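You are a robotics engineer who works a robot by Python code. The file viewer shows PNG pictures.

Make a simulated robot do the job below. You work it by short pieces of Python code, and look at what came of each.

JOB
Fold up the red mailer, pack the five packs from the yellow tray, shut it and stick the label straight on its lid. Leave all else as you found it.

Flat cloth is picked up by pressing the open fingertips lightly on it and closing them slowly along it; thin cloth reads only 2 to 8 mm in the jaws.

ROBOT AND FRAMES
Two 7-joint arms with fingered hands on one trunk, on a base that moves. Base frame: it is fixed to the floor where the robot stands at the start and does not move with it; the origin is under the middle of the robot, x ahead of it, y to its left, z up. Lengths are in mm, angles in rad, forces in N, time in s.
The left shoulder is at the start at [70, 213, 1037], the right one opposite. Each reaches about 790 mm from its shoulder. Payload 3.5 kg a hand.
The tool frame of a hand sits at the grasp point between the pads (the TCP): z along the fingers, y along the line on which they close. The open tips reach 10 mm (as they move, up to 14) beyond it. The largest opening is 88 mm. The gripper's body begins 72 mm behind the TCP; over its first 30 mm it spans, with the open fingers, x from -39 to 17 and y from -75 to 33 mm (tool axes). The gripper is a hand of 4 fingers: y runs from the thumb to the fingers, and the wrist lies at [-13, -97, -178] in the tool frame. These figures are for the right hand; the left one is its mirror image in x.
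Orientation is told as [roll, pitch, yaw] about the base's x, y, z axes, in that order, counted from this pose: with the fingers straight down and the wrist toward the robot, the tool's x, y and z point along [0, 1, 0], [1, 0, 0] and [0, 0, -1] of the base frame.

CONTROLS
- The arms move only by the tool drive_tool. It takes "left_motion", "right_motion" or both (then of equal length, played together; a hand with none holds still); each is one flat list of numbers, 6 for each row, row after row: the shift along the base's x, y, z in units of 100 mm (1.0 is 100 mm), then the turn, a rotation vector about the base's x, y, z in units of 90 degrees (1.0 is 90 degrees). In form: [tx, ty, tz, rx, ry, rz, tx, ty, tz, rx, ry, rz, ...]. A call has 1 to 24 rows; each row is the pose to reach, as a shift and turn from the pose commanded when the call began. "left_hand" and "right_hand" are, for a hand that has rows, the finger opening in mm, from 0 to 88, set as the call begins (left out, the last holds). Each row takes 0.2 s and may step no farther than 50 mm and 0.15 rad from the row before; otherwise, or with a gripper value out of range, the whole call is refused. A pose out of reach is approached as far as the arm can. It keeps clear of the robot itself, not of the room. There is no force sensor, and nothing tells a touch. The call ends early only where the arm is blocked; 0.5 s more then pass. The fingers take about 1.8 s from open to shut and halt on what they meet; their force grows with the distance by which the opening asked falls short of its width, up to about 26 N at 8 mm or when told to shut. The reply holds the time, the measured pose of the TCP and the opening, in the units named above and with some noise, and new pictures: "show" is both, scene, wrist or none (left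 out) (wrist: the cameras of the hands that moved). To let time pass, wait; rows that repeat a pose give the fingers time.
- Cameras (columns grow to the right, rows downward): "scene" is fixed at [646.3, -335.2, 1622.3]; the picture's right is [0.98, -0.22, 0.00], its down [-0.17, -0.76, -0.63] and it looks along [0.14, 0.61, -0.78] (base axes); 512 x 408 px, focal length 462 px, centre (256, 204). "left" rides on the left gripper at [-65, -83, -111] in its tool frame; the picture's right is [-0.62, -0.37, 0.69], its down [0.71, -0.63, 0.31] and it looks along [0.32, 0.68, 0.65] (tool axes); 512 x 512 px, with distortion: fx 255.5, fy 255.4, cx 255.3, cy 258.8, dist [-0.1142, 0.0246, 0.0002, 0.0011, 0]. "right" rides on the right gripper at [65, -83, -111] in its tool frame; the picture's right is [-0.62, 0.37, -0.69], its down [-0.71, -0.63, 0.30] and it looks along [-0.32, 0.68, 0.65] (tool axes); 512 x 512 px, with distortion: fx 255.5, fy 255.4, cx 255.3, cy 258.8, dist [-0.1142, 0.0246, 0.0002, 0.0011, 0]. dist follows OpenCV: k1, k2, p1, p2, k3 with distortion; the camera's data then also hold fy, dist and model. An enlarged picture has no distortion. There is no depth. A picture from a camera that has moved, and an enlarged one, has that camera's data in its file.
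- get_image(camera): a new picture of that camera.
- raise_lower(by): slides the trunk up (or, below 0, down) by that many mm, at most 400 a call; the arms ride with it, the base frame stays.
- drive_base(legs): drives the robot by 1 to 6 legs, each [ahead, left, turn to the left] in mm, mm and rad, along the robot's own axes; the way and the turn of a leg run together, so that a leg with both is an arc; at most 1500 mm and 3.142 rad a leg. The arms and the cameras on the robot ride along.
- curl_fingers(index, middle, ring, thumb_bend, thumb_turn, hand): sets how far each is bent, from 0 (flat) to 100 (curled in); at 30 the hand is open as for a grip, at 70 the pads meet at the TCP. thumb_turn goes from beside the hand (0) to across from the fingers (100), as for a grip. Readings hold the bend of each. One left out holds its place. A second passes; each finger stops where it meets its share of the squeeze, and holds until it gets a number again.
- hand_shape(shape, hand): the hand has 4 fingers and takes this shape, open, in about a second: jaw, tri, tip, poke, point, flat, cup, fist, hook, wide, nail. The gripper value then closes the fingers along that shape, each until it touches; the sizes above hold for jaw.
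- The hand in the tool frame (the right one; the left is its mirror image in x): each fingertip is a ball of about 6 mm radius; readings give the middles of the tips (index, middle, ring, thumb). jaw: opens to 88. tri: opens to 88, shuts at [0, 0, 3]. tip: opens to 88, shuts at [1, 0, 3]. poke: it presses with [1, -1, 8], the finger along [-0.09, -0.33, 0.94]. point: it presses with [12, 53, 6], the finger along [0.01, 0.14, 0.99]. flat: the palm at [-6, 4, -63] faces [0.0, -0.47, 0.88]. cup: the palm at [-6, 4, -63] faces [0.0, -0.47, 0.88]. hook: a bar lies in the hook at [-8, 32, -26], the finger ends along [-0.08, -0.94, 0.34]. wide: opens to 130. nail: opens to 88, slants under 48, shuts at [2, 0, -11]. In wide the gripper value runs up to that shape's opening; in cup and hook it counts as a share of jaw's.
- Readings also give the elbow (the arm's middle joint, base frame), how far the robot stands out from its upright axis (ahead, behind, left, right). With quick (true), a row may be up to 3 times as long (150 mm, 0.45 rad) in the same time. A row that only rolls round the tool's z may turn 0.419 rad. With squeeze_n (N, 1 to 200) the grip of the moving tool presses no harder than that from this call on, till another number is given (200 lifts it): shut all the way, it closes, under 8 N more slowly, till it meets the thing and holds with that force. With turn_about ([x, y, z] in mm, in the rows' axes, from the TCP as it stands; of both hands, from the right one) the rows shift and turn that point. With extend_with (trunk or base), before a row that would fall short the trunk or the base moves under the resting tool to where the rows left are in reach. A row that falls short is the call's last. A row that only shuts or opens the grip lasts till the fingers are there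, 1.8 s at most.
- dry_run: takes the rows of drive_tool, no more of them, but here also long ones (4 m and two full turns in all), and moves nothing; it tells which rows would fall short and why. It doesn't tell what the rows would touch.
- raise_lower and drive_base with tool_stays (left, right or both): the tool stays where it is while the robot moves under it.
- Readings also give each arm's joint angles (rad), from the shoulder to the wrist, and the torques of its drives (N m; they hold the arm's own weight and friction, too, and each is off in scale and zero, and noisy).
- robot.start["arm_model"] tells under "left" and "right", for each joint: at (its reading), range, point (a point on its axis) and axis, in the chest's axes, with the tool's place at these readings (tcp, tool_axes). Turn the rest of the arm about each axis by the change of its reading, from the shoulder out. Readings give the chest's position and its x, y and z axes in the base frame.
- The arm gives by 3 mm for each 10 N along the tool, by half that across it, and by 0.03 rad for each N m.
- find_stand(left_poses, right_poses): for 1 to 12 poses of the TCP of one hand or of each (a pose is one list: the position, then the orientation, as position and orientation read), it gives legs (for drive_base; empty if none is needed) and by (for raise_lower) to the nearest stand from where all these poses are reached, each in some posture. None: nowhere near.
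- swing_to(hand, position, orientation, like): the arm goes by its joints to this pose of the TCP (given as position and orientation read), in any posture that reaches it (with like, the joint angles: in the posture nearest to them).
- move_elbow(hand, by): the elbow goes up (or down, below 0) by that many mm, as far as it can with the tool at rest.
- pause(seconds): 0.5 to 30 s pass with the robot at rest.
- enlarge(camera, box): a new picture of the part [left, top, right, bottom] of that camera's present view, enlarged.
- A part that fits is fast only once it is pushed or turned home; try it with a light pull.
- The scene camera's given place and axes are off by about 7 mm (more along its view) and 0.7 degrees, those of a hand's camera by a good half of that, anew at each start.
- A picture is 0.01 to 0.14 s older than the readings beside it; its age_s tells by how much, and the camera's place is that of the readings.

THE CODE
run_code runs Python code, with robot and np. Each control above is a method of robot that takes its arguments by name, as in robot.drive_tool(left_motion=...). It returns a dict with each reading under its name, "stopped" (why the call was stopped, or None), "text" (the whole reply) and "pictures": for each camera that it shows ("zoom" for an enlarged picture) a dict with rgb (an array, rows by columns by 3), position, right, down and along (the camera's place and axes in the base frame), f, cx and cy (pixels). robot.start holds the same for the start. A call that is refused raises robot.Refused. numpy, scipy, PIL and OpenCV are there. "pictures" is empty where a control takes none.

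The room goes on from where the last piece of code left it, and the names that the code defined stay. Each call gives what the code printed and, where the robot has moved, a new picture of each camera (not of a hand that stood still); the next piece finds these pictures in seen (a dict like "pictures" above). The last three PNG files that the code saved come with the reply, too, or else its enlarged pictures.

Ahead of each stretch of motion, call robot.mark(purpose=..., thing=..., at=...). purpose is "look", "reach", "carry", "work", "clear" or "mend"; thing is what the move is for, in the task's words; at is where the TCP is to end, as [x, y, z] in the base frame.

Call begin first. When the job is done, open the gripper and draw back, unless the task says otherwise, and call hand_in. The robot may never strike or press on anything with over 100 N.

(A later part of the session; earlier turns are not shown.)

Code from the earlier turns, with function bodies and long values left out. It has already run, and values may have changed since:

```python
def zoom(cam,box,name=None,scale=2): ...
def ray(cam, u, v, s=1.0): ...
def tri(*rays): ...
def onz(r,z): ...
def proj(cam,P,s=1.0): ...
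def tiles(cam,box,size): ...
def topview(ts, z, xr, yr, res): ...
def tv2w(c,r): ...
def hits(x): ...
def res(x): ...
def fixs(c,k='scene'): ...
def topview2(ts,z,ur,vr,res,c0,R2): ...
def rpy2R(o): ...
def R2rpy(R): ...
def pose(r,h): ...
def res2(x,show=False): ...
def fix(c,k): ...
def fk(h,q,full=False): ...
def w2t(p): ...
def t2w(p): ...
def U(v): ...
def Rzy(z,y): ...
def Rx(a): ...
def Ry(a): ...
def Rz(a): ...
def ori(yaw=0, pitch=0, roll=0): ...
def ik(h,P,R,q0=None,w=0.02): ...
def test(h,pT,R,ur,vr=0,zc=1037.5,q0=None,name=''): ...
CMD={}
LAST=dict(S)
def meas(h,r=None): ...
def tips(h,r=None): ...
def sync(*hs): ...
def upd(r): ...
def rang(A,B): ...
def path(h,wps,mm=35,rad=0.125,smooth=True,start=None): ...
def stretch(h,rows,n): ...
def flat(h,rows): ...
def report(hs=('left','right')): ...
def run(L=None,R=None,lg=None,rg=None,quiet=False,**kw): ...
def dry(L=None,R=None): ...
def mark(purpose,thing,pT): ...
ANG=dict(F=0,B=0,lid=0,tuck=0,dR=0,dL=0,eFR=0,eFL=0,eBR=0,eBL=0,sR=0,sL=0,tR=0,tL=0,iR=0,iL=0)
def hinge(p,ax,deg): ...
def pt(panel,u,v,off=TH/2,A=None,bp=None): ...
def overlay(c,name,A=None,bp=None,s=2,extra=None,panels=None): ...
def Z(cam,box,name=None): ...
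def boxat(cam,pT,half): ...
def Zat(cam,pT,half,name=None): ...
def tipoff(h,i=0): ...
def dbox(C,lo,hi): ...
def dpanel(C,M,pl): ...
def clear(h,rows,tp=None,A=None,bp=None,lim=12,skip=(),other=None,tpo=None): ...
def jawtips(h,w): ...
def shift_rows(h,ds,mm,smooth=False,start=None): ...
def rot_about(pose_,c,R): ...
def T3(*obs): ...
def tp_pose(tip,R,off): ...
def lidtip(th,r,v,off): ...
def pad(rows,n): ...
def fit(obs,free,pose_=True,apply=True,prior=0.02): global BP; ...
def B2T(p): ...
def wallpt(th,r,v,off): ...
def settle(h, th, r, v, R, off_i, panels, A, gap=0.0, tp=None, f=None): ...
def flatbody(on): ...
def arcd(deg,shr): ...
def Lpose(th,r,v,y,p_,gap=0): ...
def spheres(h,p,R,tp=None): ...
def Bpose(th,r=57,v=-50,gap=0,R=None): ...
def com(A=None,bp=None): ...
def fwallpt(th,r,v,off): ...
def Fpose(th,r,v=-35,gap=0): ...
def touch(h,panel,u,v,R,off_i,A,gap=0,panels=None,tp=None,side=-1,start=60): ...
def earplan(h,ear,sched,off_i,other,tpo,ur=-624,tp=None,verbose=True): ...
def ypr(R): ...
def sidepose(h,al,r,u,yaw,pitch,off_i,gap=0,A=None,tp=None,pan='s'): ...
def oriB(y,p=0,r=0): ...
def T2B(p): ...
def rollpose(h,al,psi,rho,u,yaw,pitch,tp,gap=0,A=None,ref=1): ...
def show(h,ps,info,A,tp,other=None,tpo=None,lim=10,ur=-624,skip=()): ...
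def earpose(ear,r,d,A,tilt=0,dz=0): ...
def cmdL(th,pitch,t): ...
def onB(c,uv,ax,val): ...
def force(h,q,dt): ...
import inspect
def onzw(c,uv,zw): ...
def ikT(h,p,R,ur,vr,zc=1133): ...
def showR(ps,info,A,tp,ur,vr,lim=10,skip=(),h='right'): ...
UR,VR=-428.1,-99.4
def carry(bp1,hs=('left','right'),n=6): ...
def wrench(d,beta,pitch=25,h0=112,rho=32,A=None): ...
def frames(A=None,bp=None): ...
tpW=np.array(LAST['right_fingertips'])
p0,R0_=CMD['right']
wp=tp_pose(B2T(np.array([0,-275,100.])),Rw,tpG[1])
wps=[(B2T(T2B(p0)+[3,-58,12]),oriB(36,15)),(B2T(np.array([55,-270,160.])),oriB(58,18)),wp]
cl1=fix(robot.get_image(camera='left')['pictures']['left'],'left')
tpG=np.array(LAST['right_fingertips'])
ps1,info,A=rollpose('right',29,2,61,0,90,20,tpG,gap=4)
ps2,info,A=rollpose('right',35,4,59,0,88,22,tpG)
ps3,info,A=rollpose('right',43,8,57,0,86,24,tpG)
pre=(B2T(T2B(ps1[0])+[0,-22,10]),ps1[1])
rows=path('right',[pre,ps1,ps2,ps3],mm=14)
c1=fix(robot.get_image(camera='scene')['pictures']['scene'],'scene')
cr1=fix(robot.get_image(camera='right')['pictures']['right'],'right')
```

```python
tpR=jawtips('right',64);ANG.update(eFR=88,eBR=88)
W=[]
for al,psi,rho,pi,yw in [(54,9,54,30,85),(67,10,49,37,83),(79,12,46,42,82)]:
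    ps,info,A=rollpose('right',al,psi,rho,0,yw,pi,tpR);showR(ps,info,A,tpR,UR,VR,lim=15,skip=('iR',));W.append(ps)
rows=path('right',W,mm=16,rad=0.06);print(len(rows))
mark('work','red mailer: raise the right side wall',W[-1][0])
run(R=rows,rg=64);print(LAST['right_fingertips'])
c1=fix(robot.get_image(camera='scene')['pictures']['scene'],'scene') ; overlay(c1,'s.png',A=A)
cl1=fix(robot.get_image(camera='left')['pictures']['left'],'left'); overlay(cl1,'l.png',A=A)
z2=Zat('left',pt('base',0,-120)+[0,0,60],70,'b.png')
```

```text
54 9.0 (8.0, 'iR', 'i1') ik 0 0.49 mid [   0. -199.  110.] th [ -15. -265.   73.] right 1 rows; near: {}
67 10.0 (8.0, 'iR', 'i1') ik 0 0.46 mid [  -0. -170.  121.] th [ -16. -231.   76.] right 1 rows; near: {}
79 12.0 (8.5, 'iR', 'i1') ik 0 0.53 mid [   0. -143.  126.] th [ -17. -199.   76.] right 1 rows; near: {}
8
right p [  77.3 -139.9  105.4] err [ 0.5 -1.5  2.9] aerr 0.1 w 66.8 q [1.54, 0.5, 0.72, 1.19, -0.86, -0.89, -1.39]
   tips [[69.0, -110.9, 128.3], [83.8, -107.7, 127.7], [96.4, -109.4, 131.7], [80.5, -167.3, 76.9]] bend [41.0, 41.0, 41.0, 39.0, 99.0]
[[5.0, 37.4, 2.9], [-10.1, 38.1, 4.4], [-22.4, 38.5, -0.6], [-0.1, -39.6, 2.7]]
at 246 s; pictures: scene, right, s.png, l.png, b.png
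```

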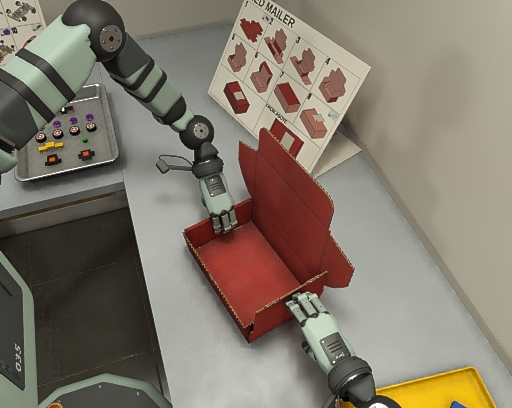

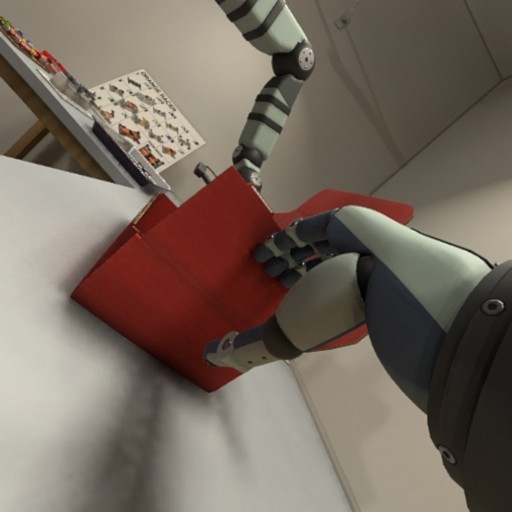

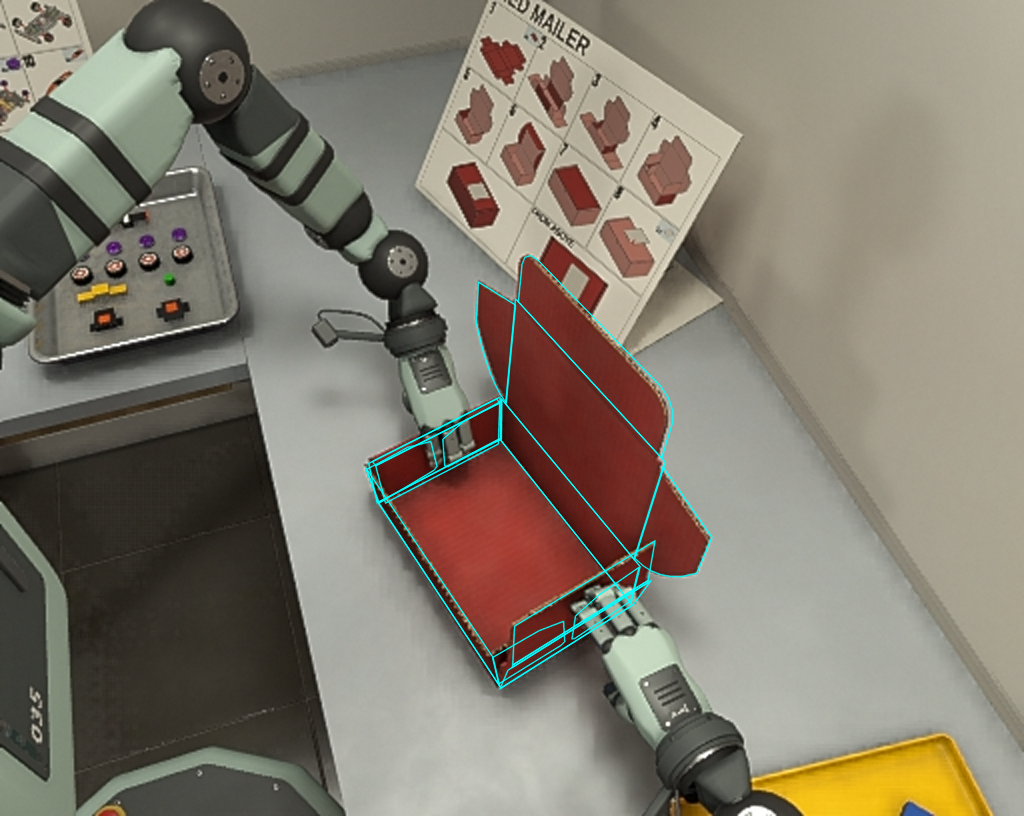

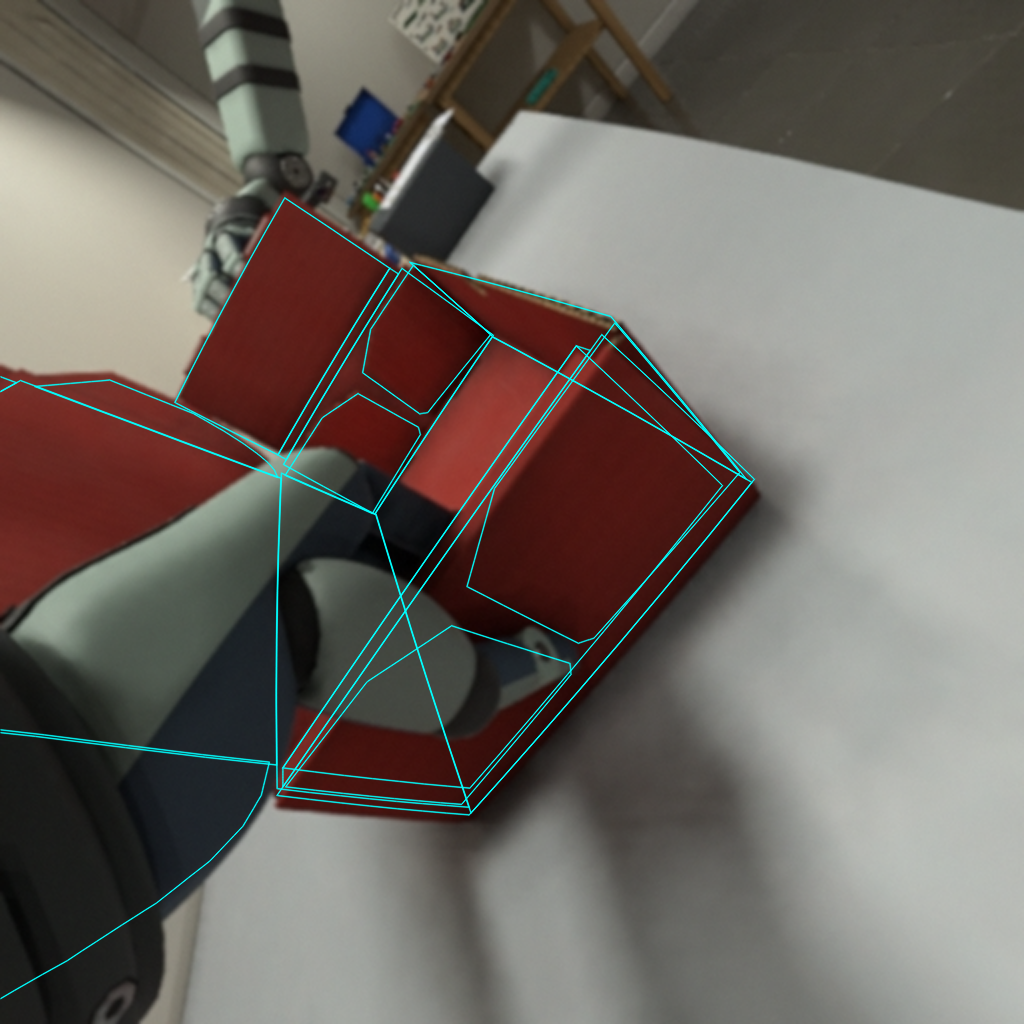

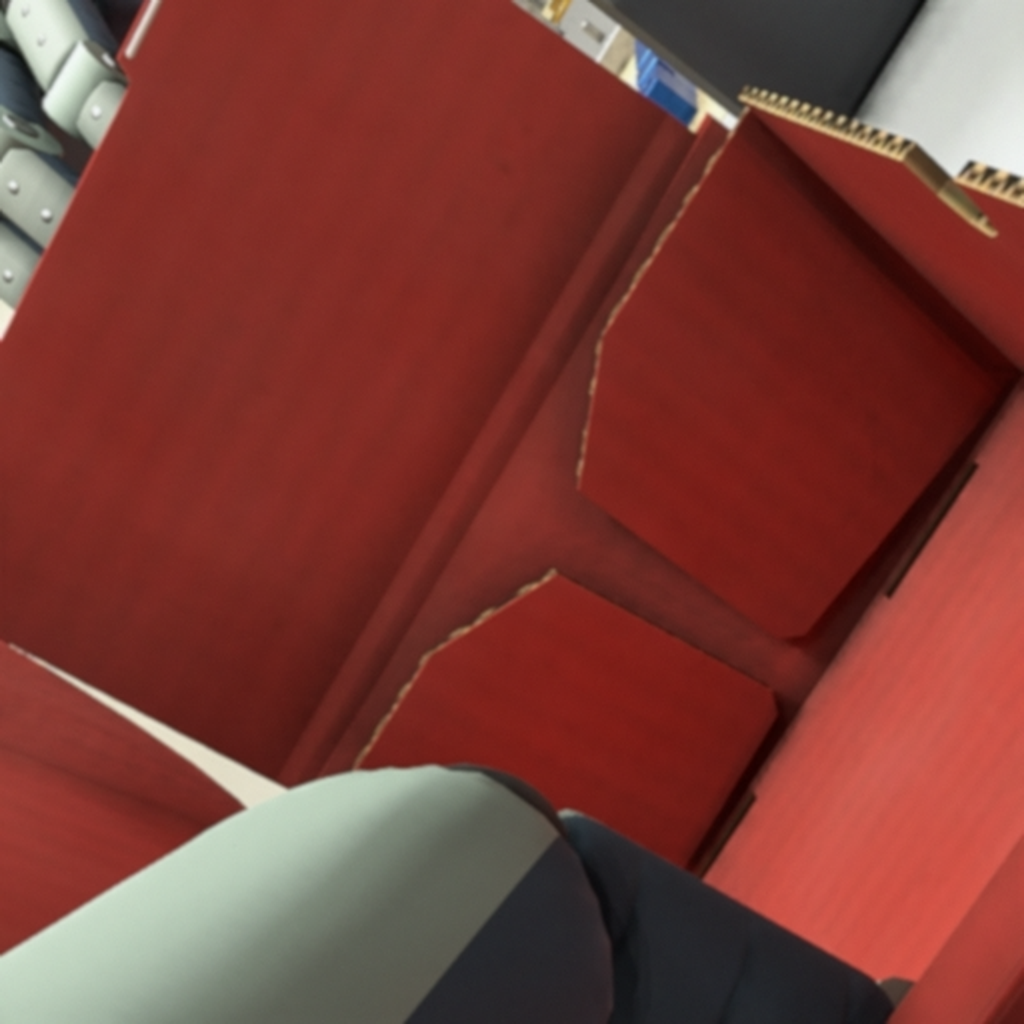

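```python
tpR=np.array(LAST['right_fingertips']);ANG.update(eFR=90,eBR=90)
W=[]
for al,psi,rho,pi,yw in [(88,38,46,38,84),(91,56,46,36,86),(91,72,46,32,88),(91,85,46,28,90)]:
    ps,info,A=rollpose('right',al,psi,rho,-4,yw,pi,tpR);ps=(ps[0]+[0,0,-2],ps[1]);showR(ps,info,A,tpR,UR,VR,lim=15,skip=('iR',));W.append(ps)
rows=path('right',W,mm=13,rad=0.06);print(len(rows))
mark('work','red mailer: roll the right inner wall over the ears',W[-1][0])
run(R=rows)
c1=fix(robot.get_image(camera='scene')['pictures']['scene'],'scene') ; overlay(c1,'s.png',A=A)
cr1=fix(robot.get_image(camera='right')['pictures']['right'],'right'); overlay(cr1,'r.png',A=A)
z2=Zat('left',pt('base',0,-120)+[0,0,60],70,'b.png')
```

```text
88 38.0 (7.0, 'iR', 'm1') ik 0 0.55 mid [  -4. -100.  120.] th [ -20. -161.   73.] right 1 rows; near: {}
91 56.0 (7.0, 'iR', 'm1') ik 0 0.57 mid [ -4. -82. 109.] th [ -18. -145.   65.] right 1 rows; near: {}
91 72.0 (7.0, 'iR', 'm1') ik 0 0.58 mid [ -4. -74.  98.] th [ -16. -140.   58.] right 1 rows; near: {'sR': (13.2, 't1', 0)}
91 85.0 (7.0, 'iR', 'm1') ik 0 0.60 mid [ -4. -70.  87.] th [ -14. -139.   52.] right 1 rows; near: {'eFR': (14.6, 't1', 0), 'sR': (12.1, 't1', 0)}
8
right p [ 59.7 -73.6  75.2] err [0.3 0.7 2. ] aerr 0.3 w 67.3 q [1.67, 0.25, 0.56, 1.21, -0.7, -0.79, -1.44]
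   tips [[46.2, -41.7, 90.4], [59.4, -36.6, 91.4], [72.9, -35.5, 94.0], [68.2, -106.1, 54.0]] bend [41.0, 40.0, 41.0, 39.0, 99.0]
at 248 s; pictures: scene, right, s.png, r.png, b.png
```

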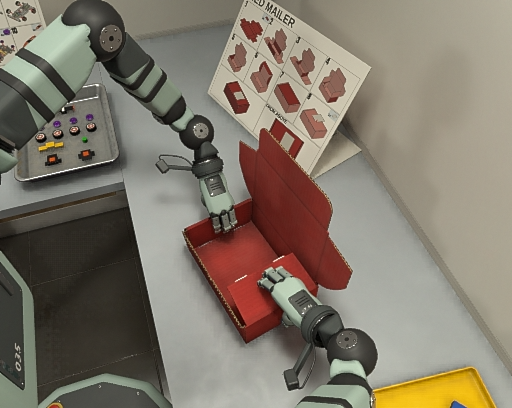

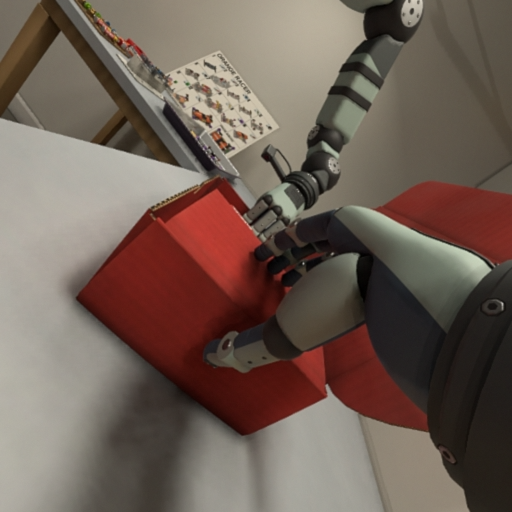

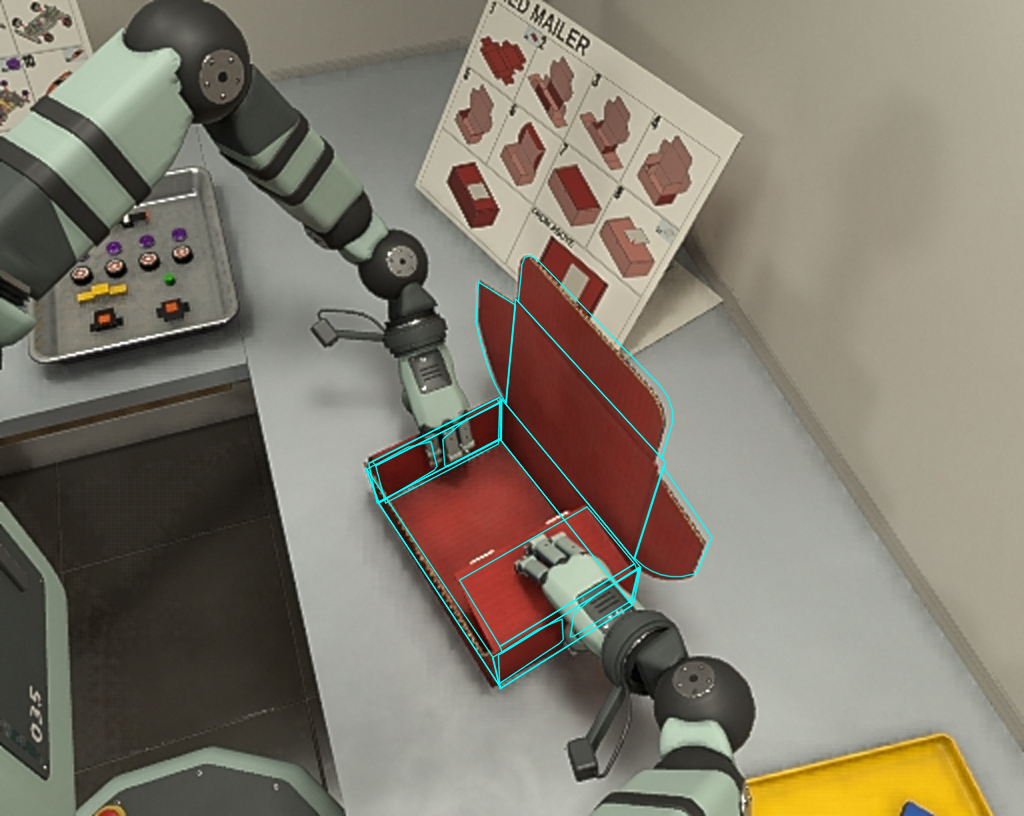

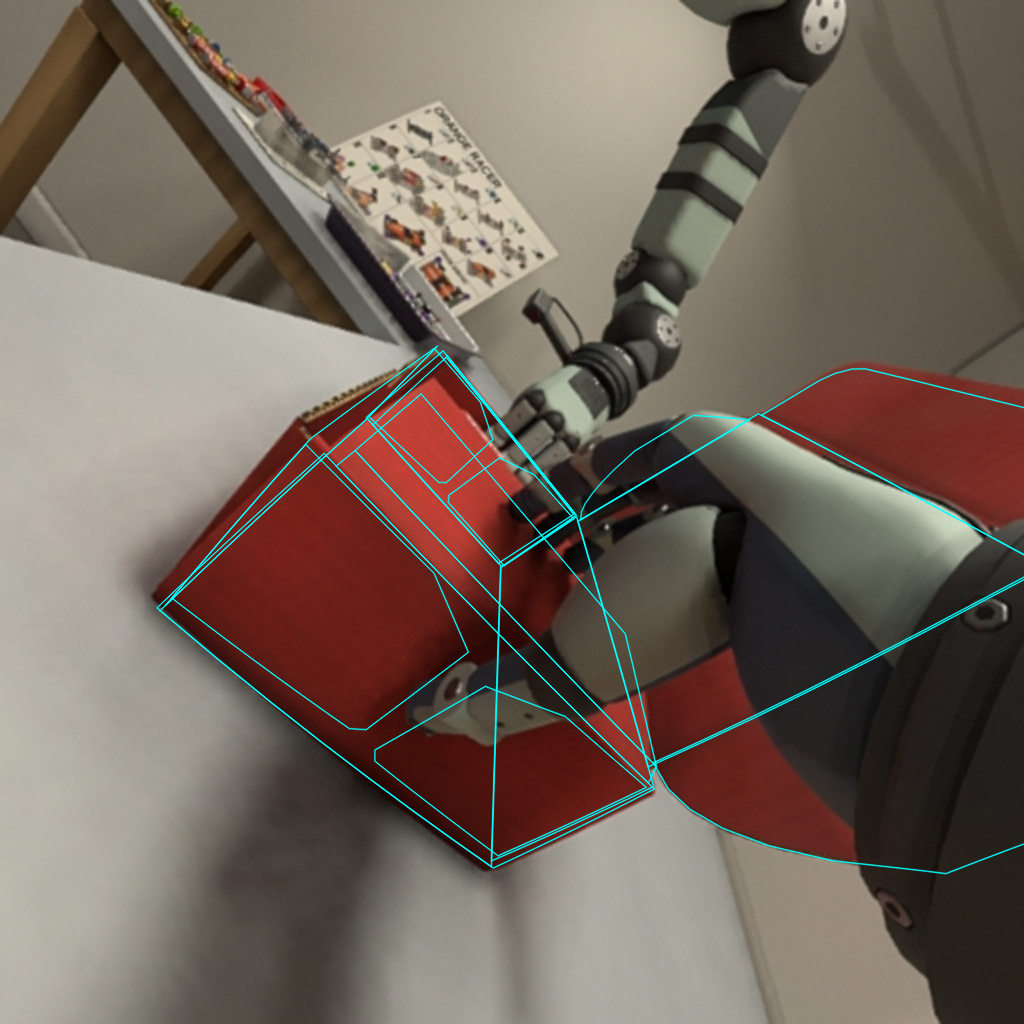

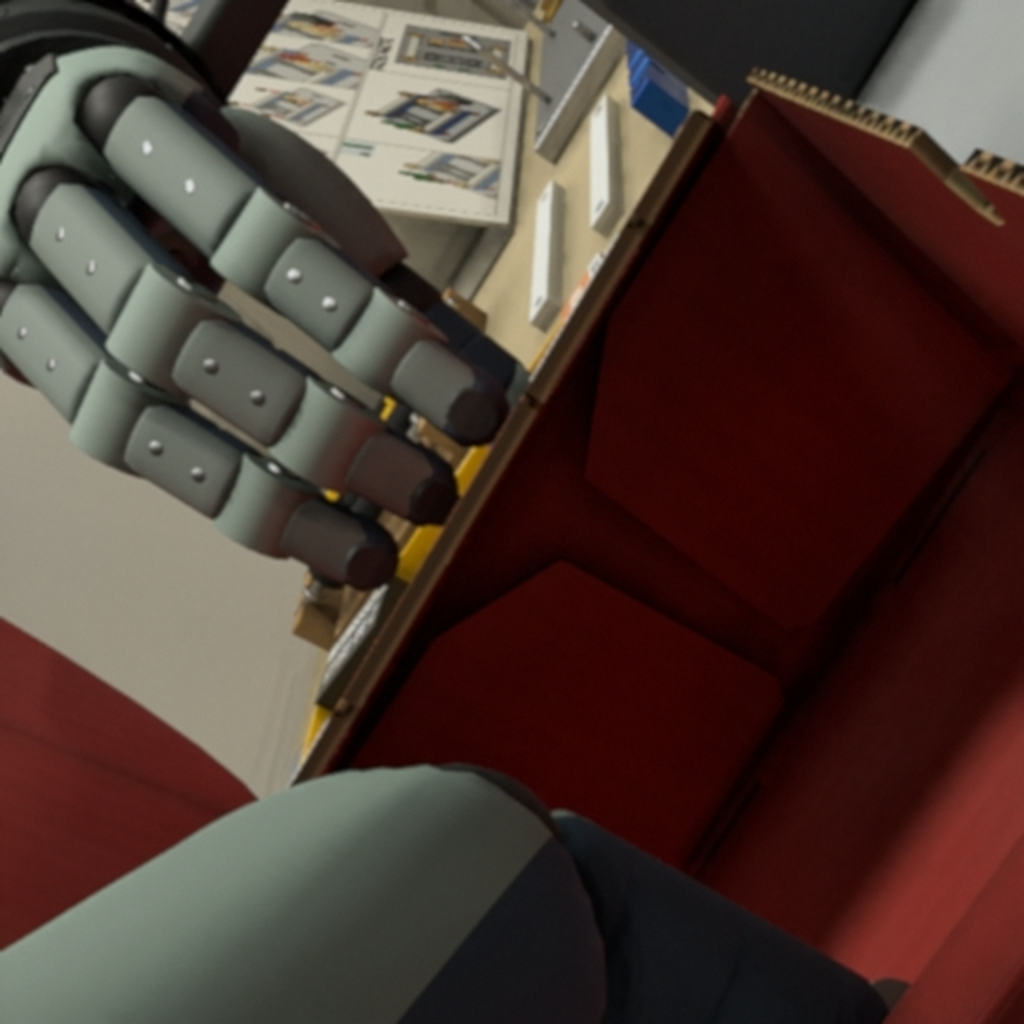

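```python
overlay(c1,'s.png',panels=['none']);overlay(cr1,'r.png',panels=['none'])
ANG.update(sR=91,tR=42,iR=42)
obs=[(c1,('iR',-70.8,-271.6),(457,574)),(c1,('iR',70.8,-271.6),(584,506)),(c1,('sL',-77.7,194),(366,464)),(c1,('dR',270,-173),(704,548)),(c1,('dL',270,173),(478,282)),
(cr1,('base',-77.7,-121.8),(154,597)),(cr1,('base',77.7,-121.8),(486,869)),(cr1,('sR',-77.7,-194),(322,449)),(cr1,('F',-147,-117.3),(302,421)),(cr1,('sR',77.7,-194),(654,793))]
fit(obs,['F','sR','iR','lid'],apply=False)
```

```text
iR -70.8 -271.6 2.2;   iR 70.8 -271.6 2.6;   sL -77.7 194 3.8;   dR 270 -173 3.0;   dL 270 173 1.7;   base -77.7 -121.8 1.7;   base 77.7 -121.8 0.6;   sR -77.7 -194 2.6;   F -147 -117.3 2.7;   sR 77.7 -194 2.5;
pose [45.8 30.7 13.2] {'F': 84.5, 'sR': 91.4, 'iR': 37.1, 'lid': -1.2}
at 248 s; pictures: s.png, r.png
```

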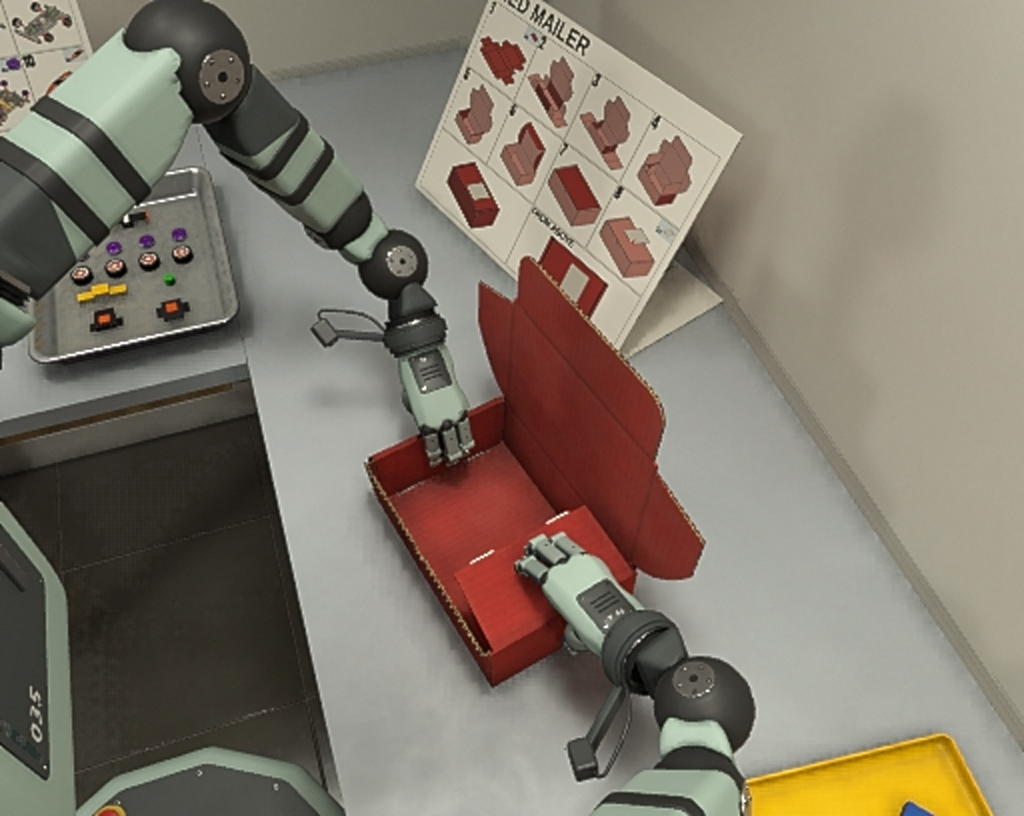

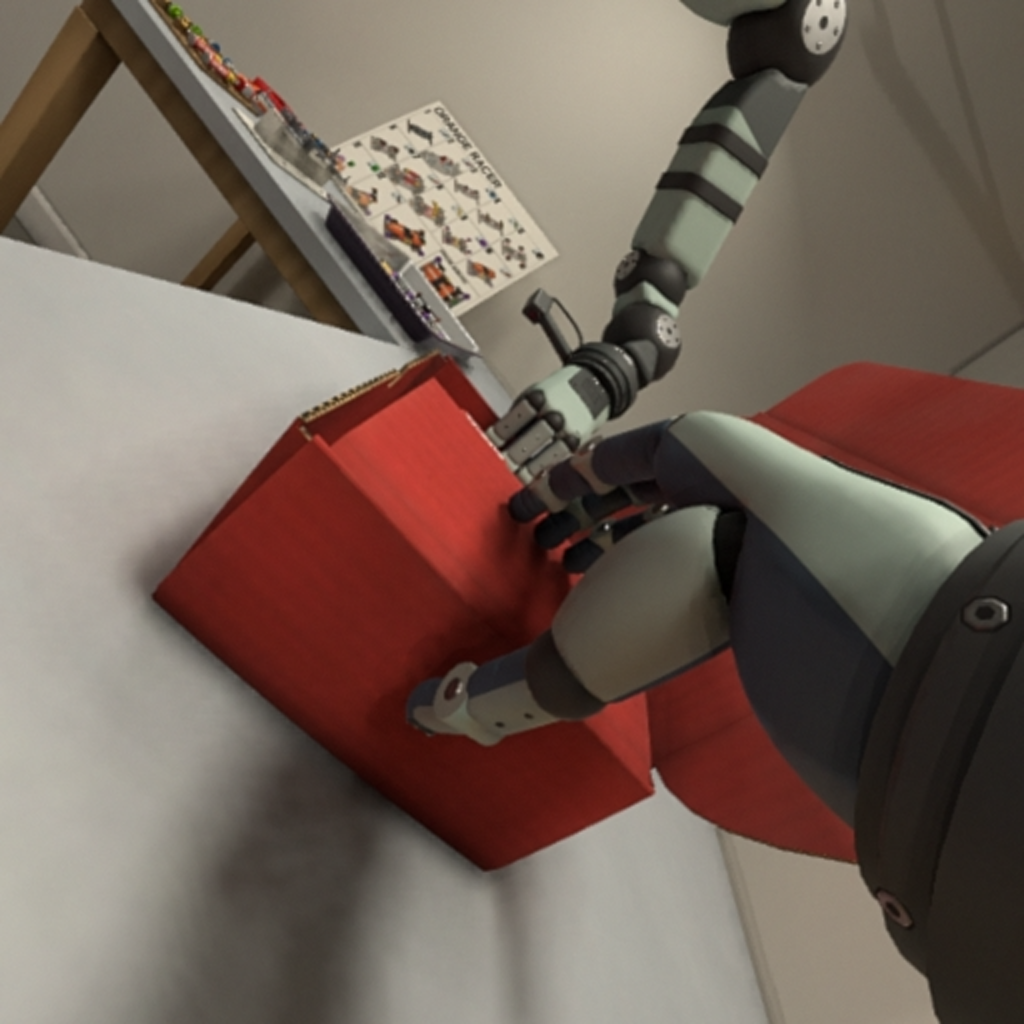

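```python
BP=[45.8,30.7,13.2];ANG.update(F=84.5,lid=-1.5)
tpR=np.array(LAST['right_fingertips']);print(T2B(tips('right')[3]))
ps=tp_pose(B2T(np.array([-10,-126.8,49.])),oriB(90,13),tpR[3]);print(T2B(ps[0]+ps[1]@tpR[1]))
rows=path('right',[ps],mm=8,rad=0.07)
mark('work','red mailer: roll the right inner wall over the ears',ps[0])
run(R=rows)
z1=Zat('scene',pt('base',0,-110)+[0,0,50],55,'a.png')
z2=Zat('left',pt('base',0,-120)+[0,0,50],70,'b.png')
z3=Zat('right',pt('base',-60,-120)+[0,0,60],60,'c.png')
```

```text
[  -9.4 -138.3   54. ]
[ -1.1 -49.9  66.7]
right p [ 56.7 -58.9  62.4] err [ 0.5 -0.8  1.9] aerr 0.2 w 64.9 q [1.84, 0.08, 0.44, 1.32, -0.53, -0.63, -1.43]
   tips [[44.6, -25.4, 66.1], [57.2, -21.6, 66.9], [71.6, -19.9, 70.4], [64.5, -93.5, 50.7]] bend [44.0, 42.0, 43.0, 39.0, 99.0]
at 250 s; pictures: scene, right, a.png, b.png, c.png
```

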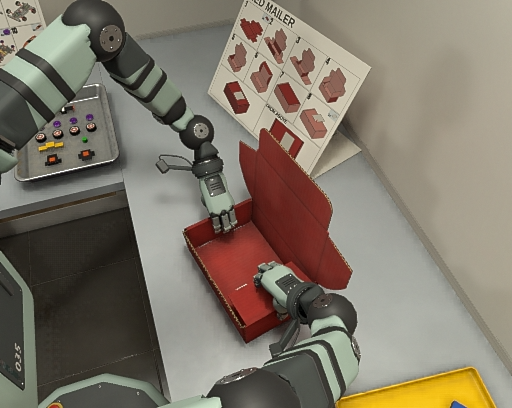

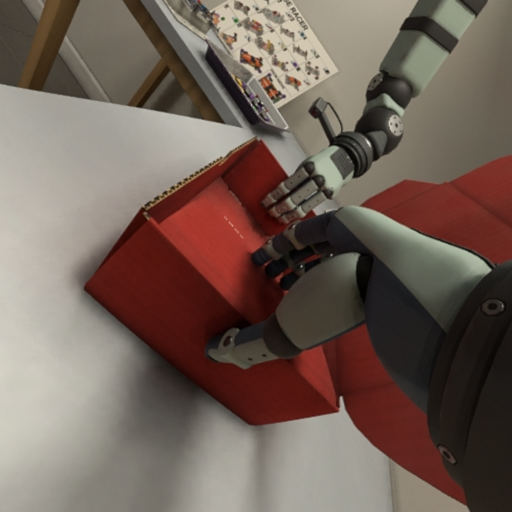

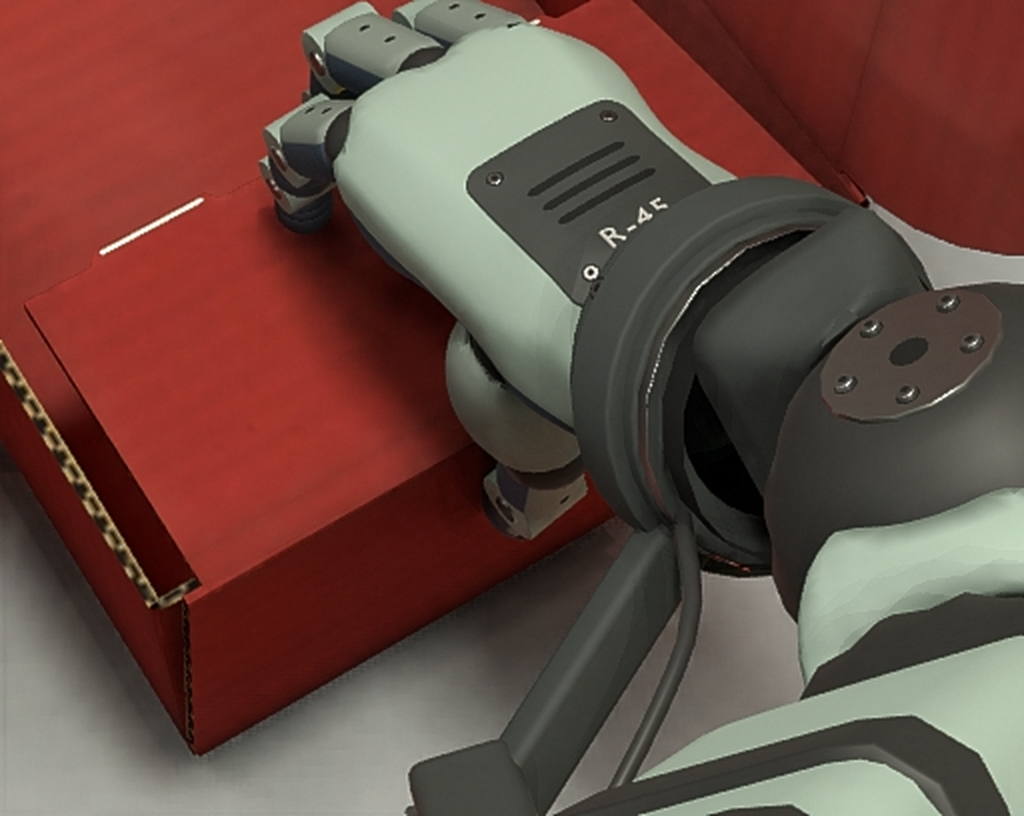

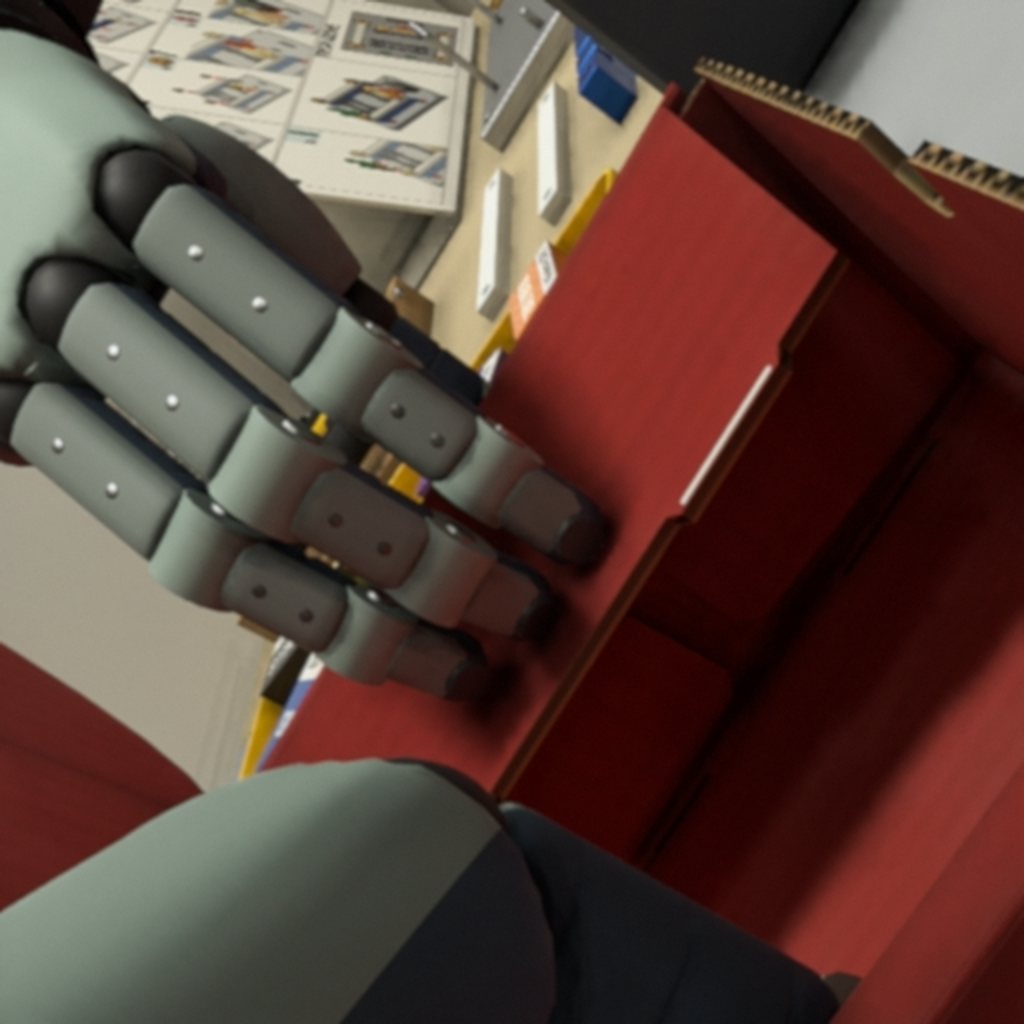

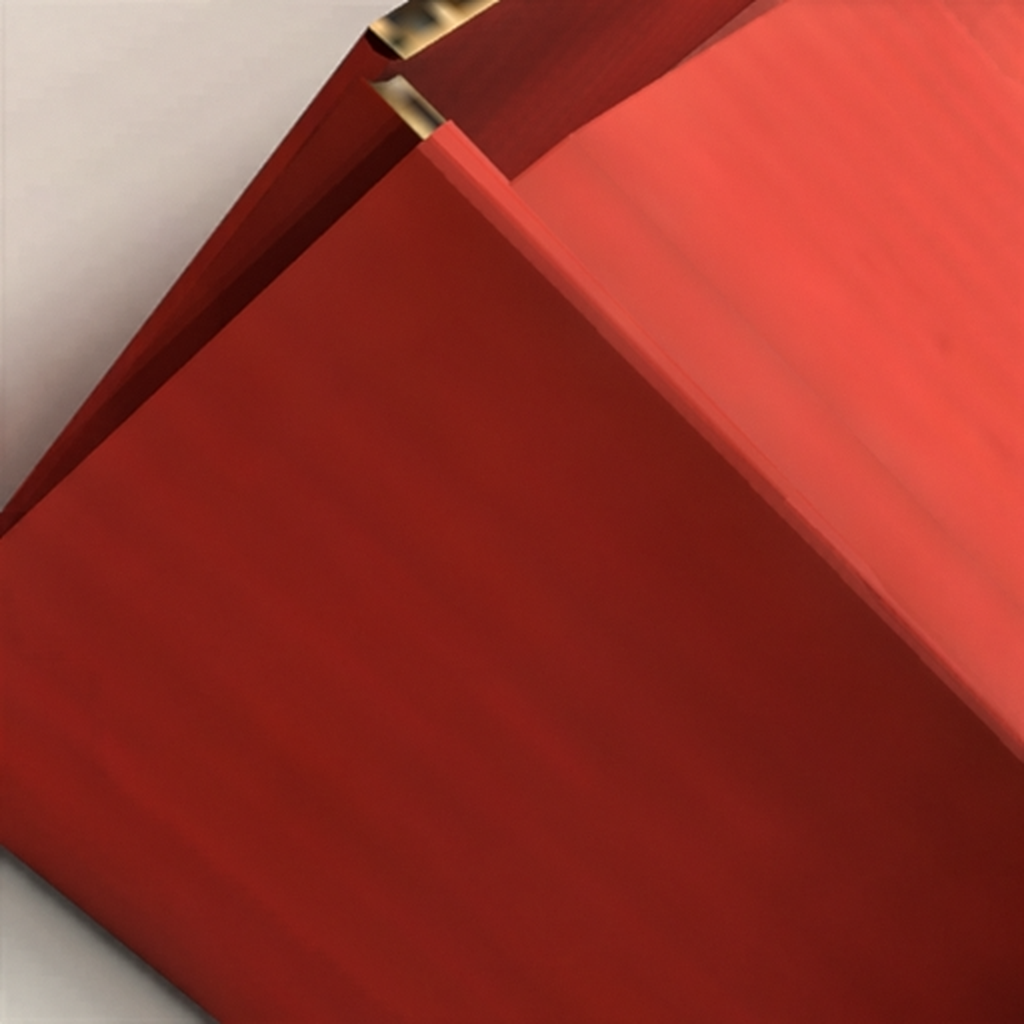

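```python
upd(robot.curl_fingers(index=59,middle=59,ring=59,hand='right'));tpR=np.array(LAST['right_fingertips']);print(tpR,T2B(tips('right')[1]),T2B(tips('right')[3]))
ps=tp_pose(B2T(np.array([-10,-126.8,42.])),oriB(90,-4),tpR[3]);print(T2B(ps[0]+ps[1]@tpR[1]),ikT('right',*ps,UR,VR))
rows=path('right',[ps],mm=8,rad=0.07)
run(R=rows)
z1=Zat('scene',pt('base',0,-110)+[0,0,50],55,'a.png')
z2=Zat('left',pt('base',0,-120)+[0,0,50],70,'b.png')
z3=Zat('right',pt('base',-60,-120)+[0,0,60],60,'c.png')
```

```text
[[  4.6  26.2   3.7]
 [ -9.   24.8   3.8]
 [-22.6  17.9   0.9]
 [  0.6 -37.4   3.6]] [ -0.7 -64.4  64.7] [ -10.4 -125.    50.6]
[ -0.4 -64.8  37.5] 0/0.32
right p [ 58.2 -58.6  47.5] err [ 1.1 -0.2  4.5] aerr 0.6 w 47.0 q [1.93, -0.1, 0.39, 1.34, -0.3, -0.6, -1.4]
   tips [[47.7, -34.4, 42.2], [61.4, -34.2, 42.8], [75.7, -35.2, 47.4], [65.0, -93.4, 46.5]] bend [51.0, 54.0, 58.0, 43.0, 99.0]
at 253 s; pictures: scene, right, a.png, b.png, c.png
```

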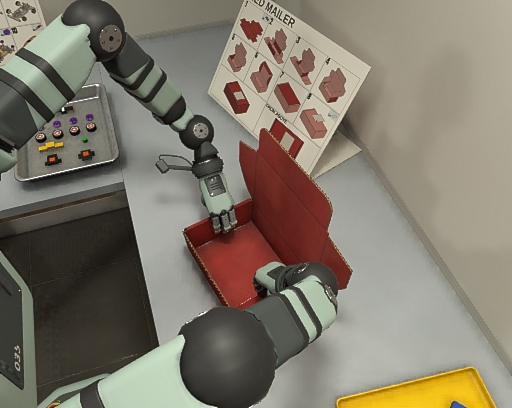

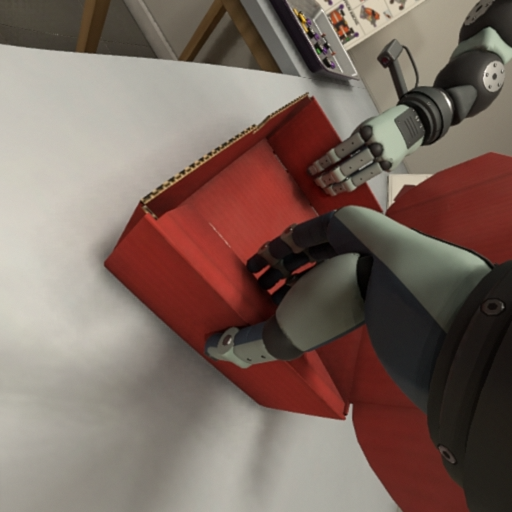

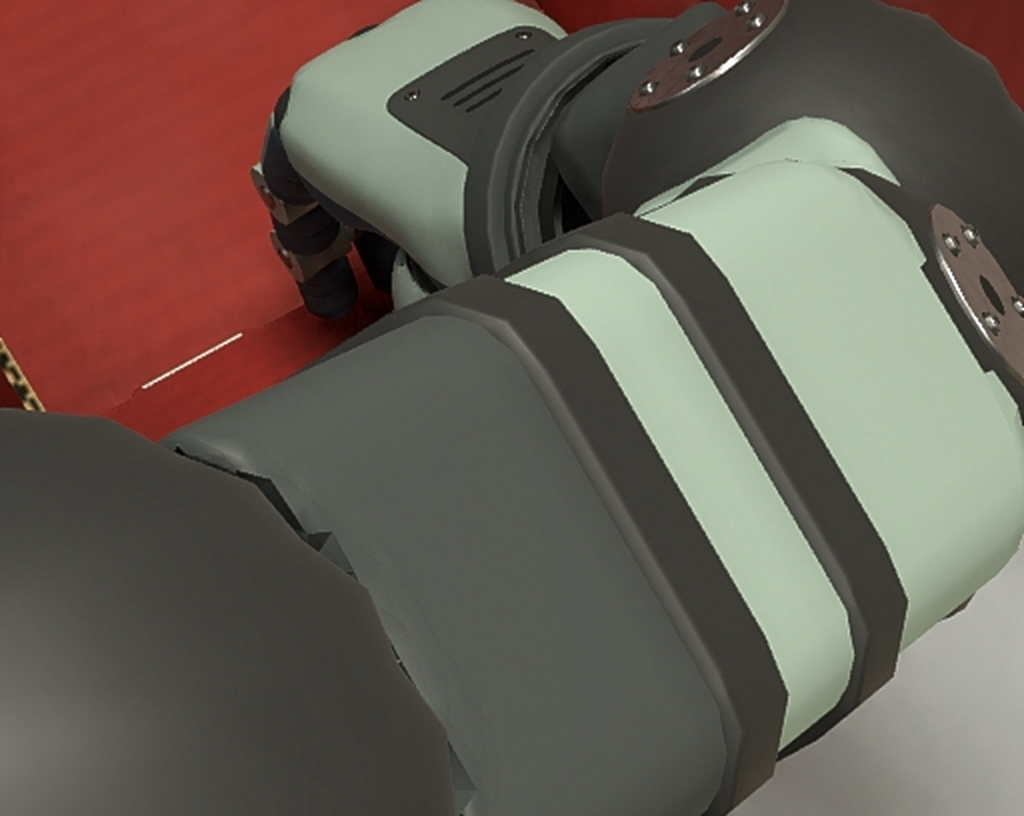

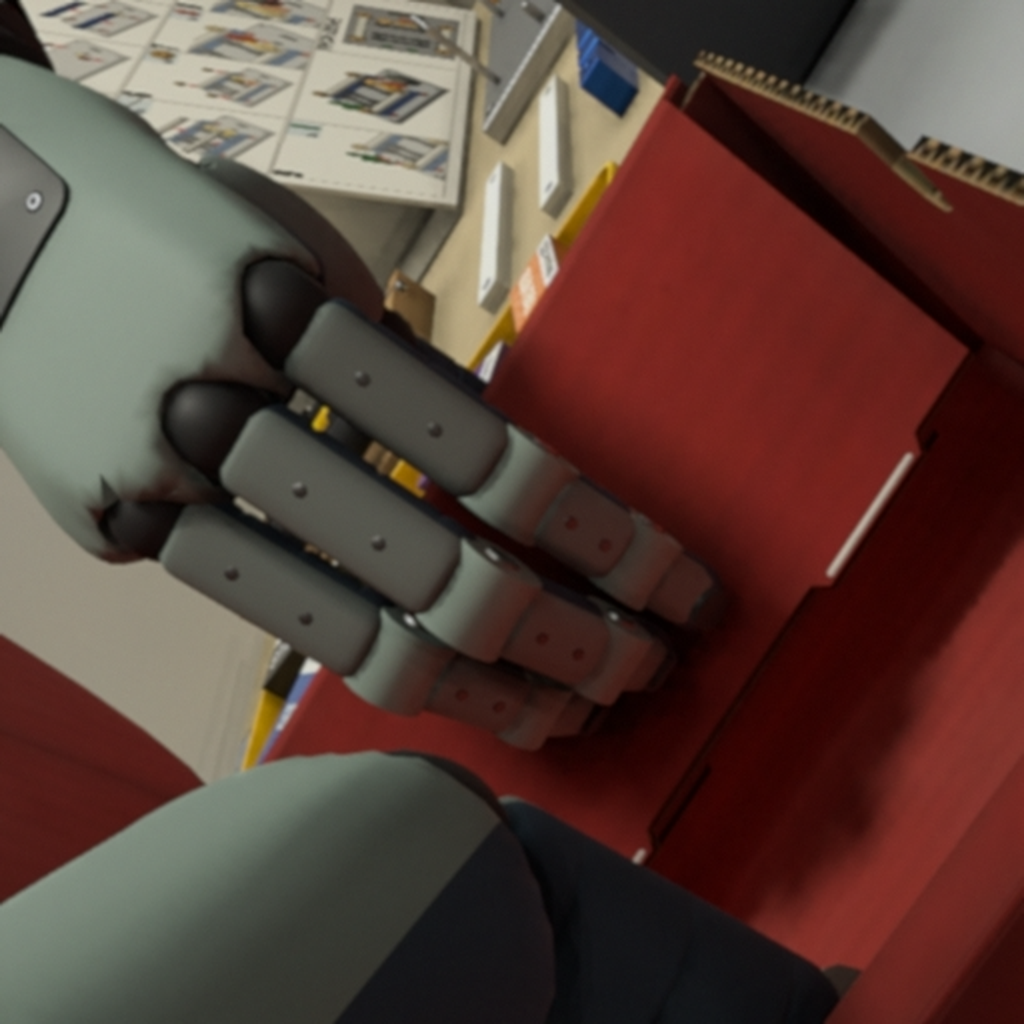

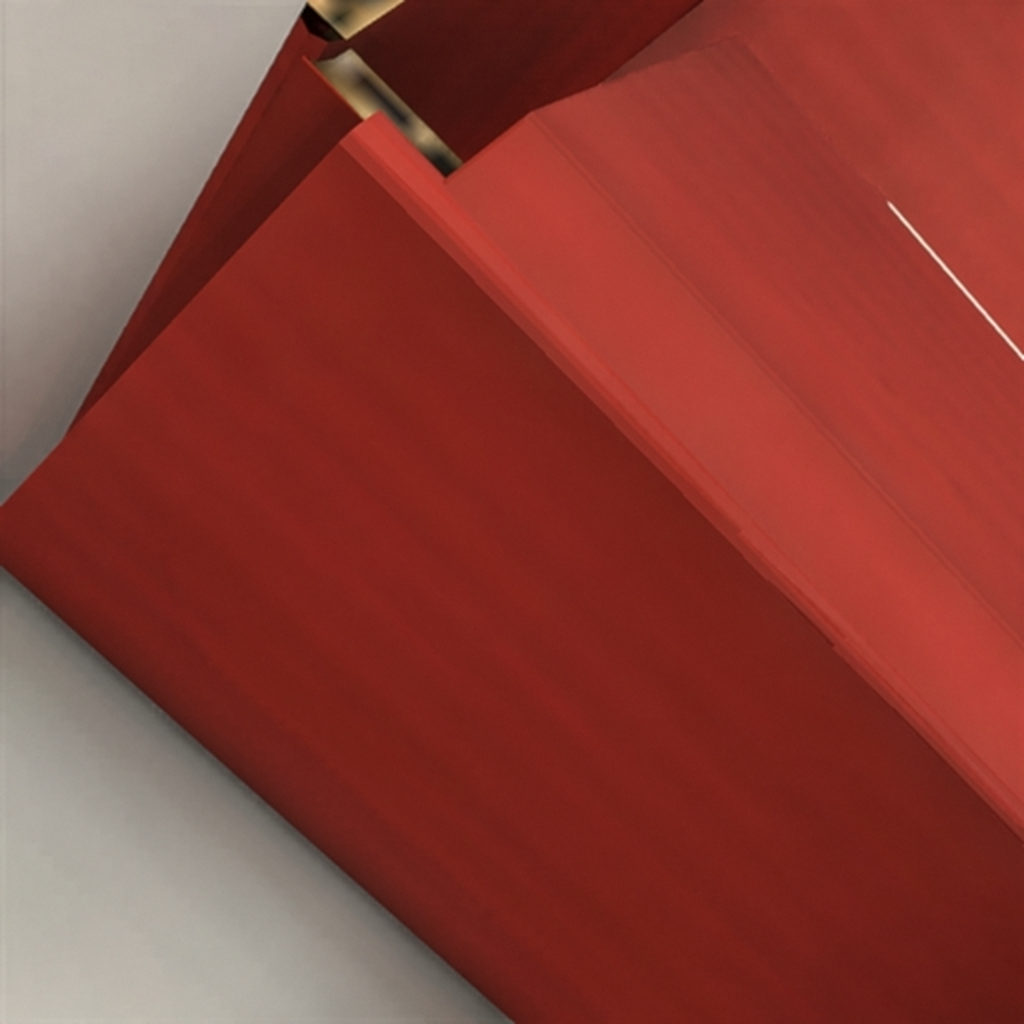

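```python
print(T2B(meas('right')[0]))
ps=(B2T(np.array([-8,-116.5,26.])),oriB(90,-8));print(ikT('right',*ps,UR,VR))
p0,R0_=CMD['right']
rows=stretch('right',[ps],5)
mark('work','red mailer: press the right inner wall against the ears',ps[0])
run(R=rows,rg=0)
z1=Zat('left',pt('base',-40,-114)+[0,0,3],25,'a.png')
z2=Zat('left',pt('base',0,-120)+[0,0,50],70,'b.png')
z3=Zat('right',pt('base',-60,-120)+[0,0,60],60,'c.png')
```

```text
[ -8.4 -89.7  47.5]
0/0.31
right p [ 63.8 -78.9  32.1] err [-0.8  5.6  6.1] aerr 0.7 w 24.1 q [1.93, -0.12, 0.34, 1.33, -0.29, -0.59, -1.42]
   tips [[55.9, -66.2, 26.2], [69.7, -63.0, 25.9], [82.7, -59.0, 29.8], [67.0, -100.5, 33.1]] bend [61.0, 61.0, 62.0, 55.0, 100.0]
at 256 s; pictures: scene, right, a.png, b.png, c.png
```

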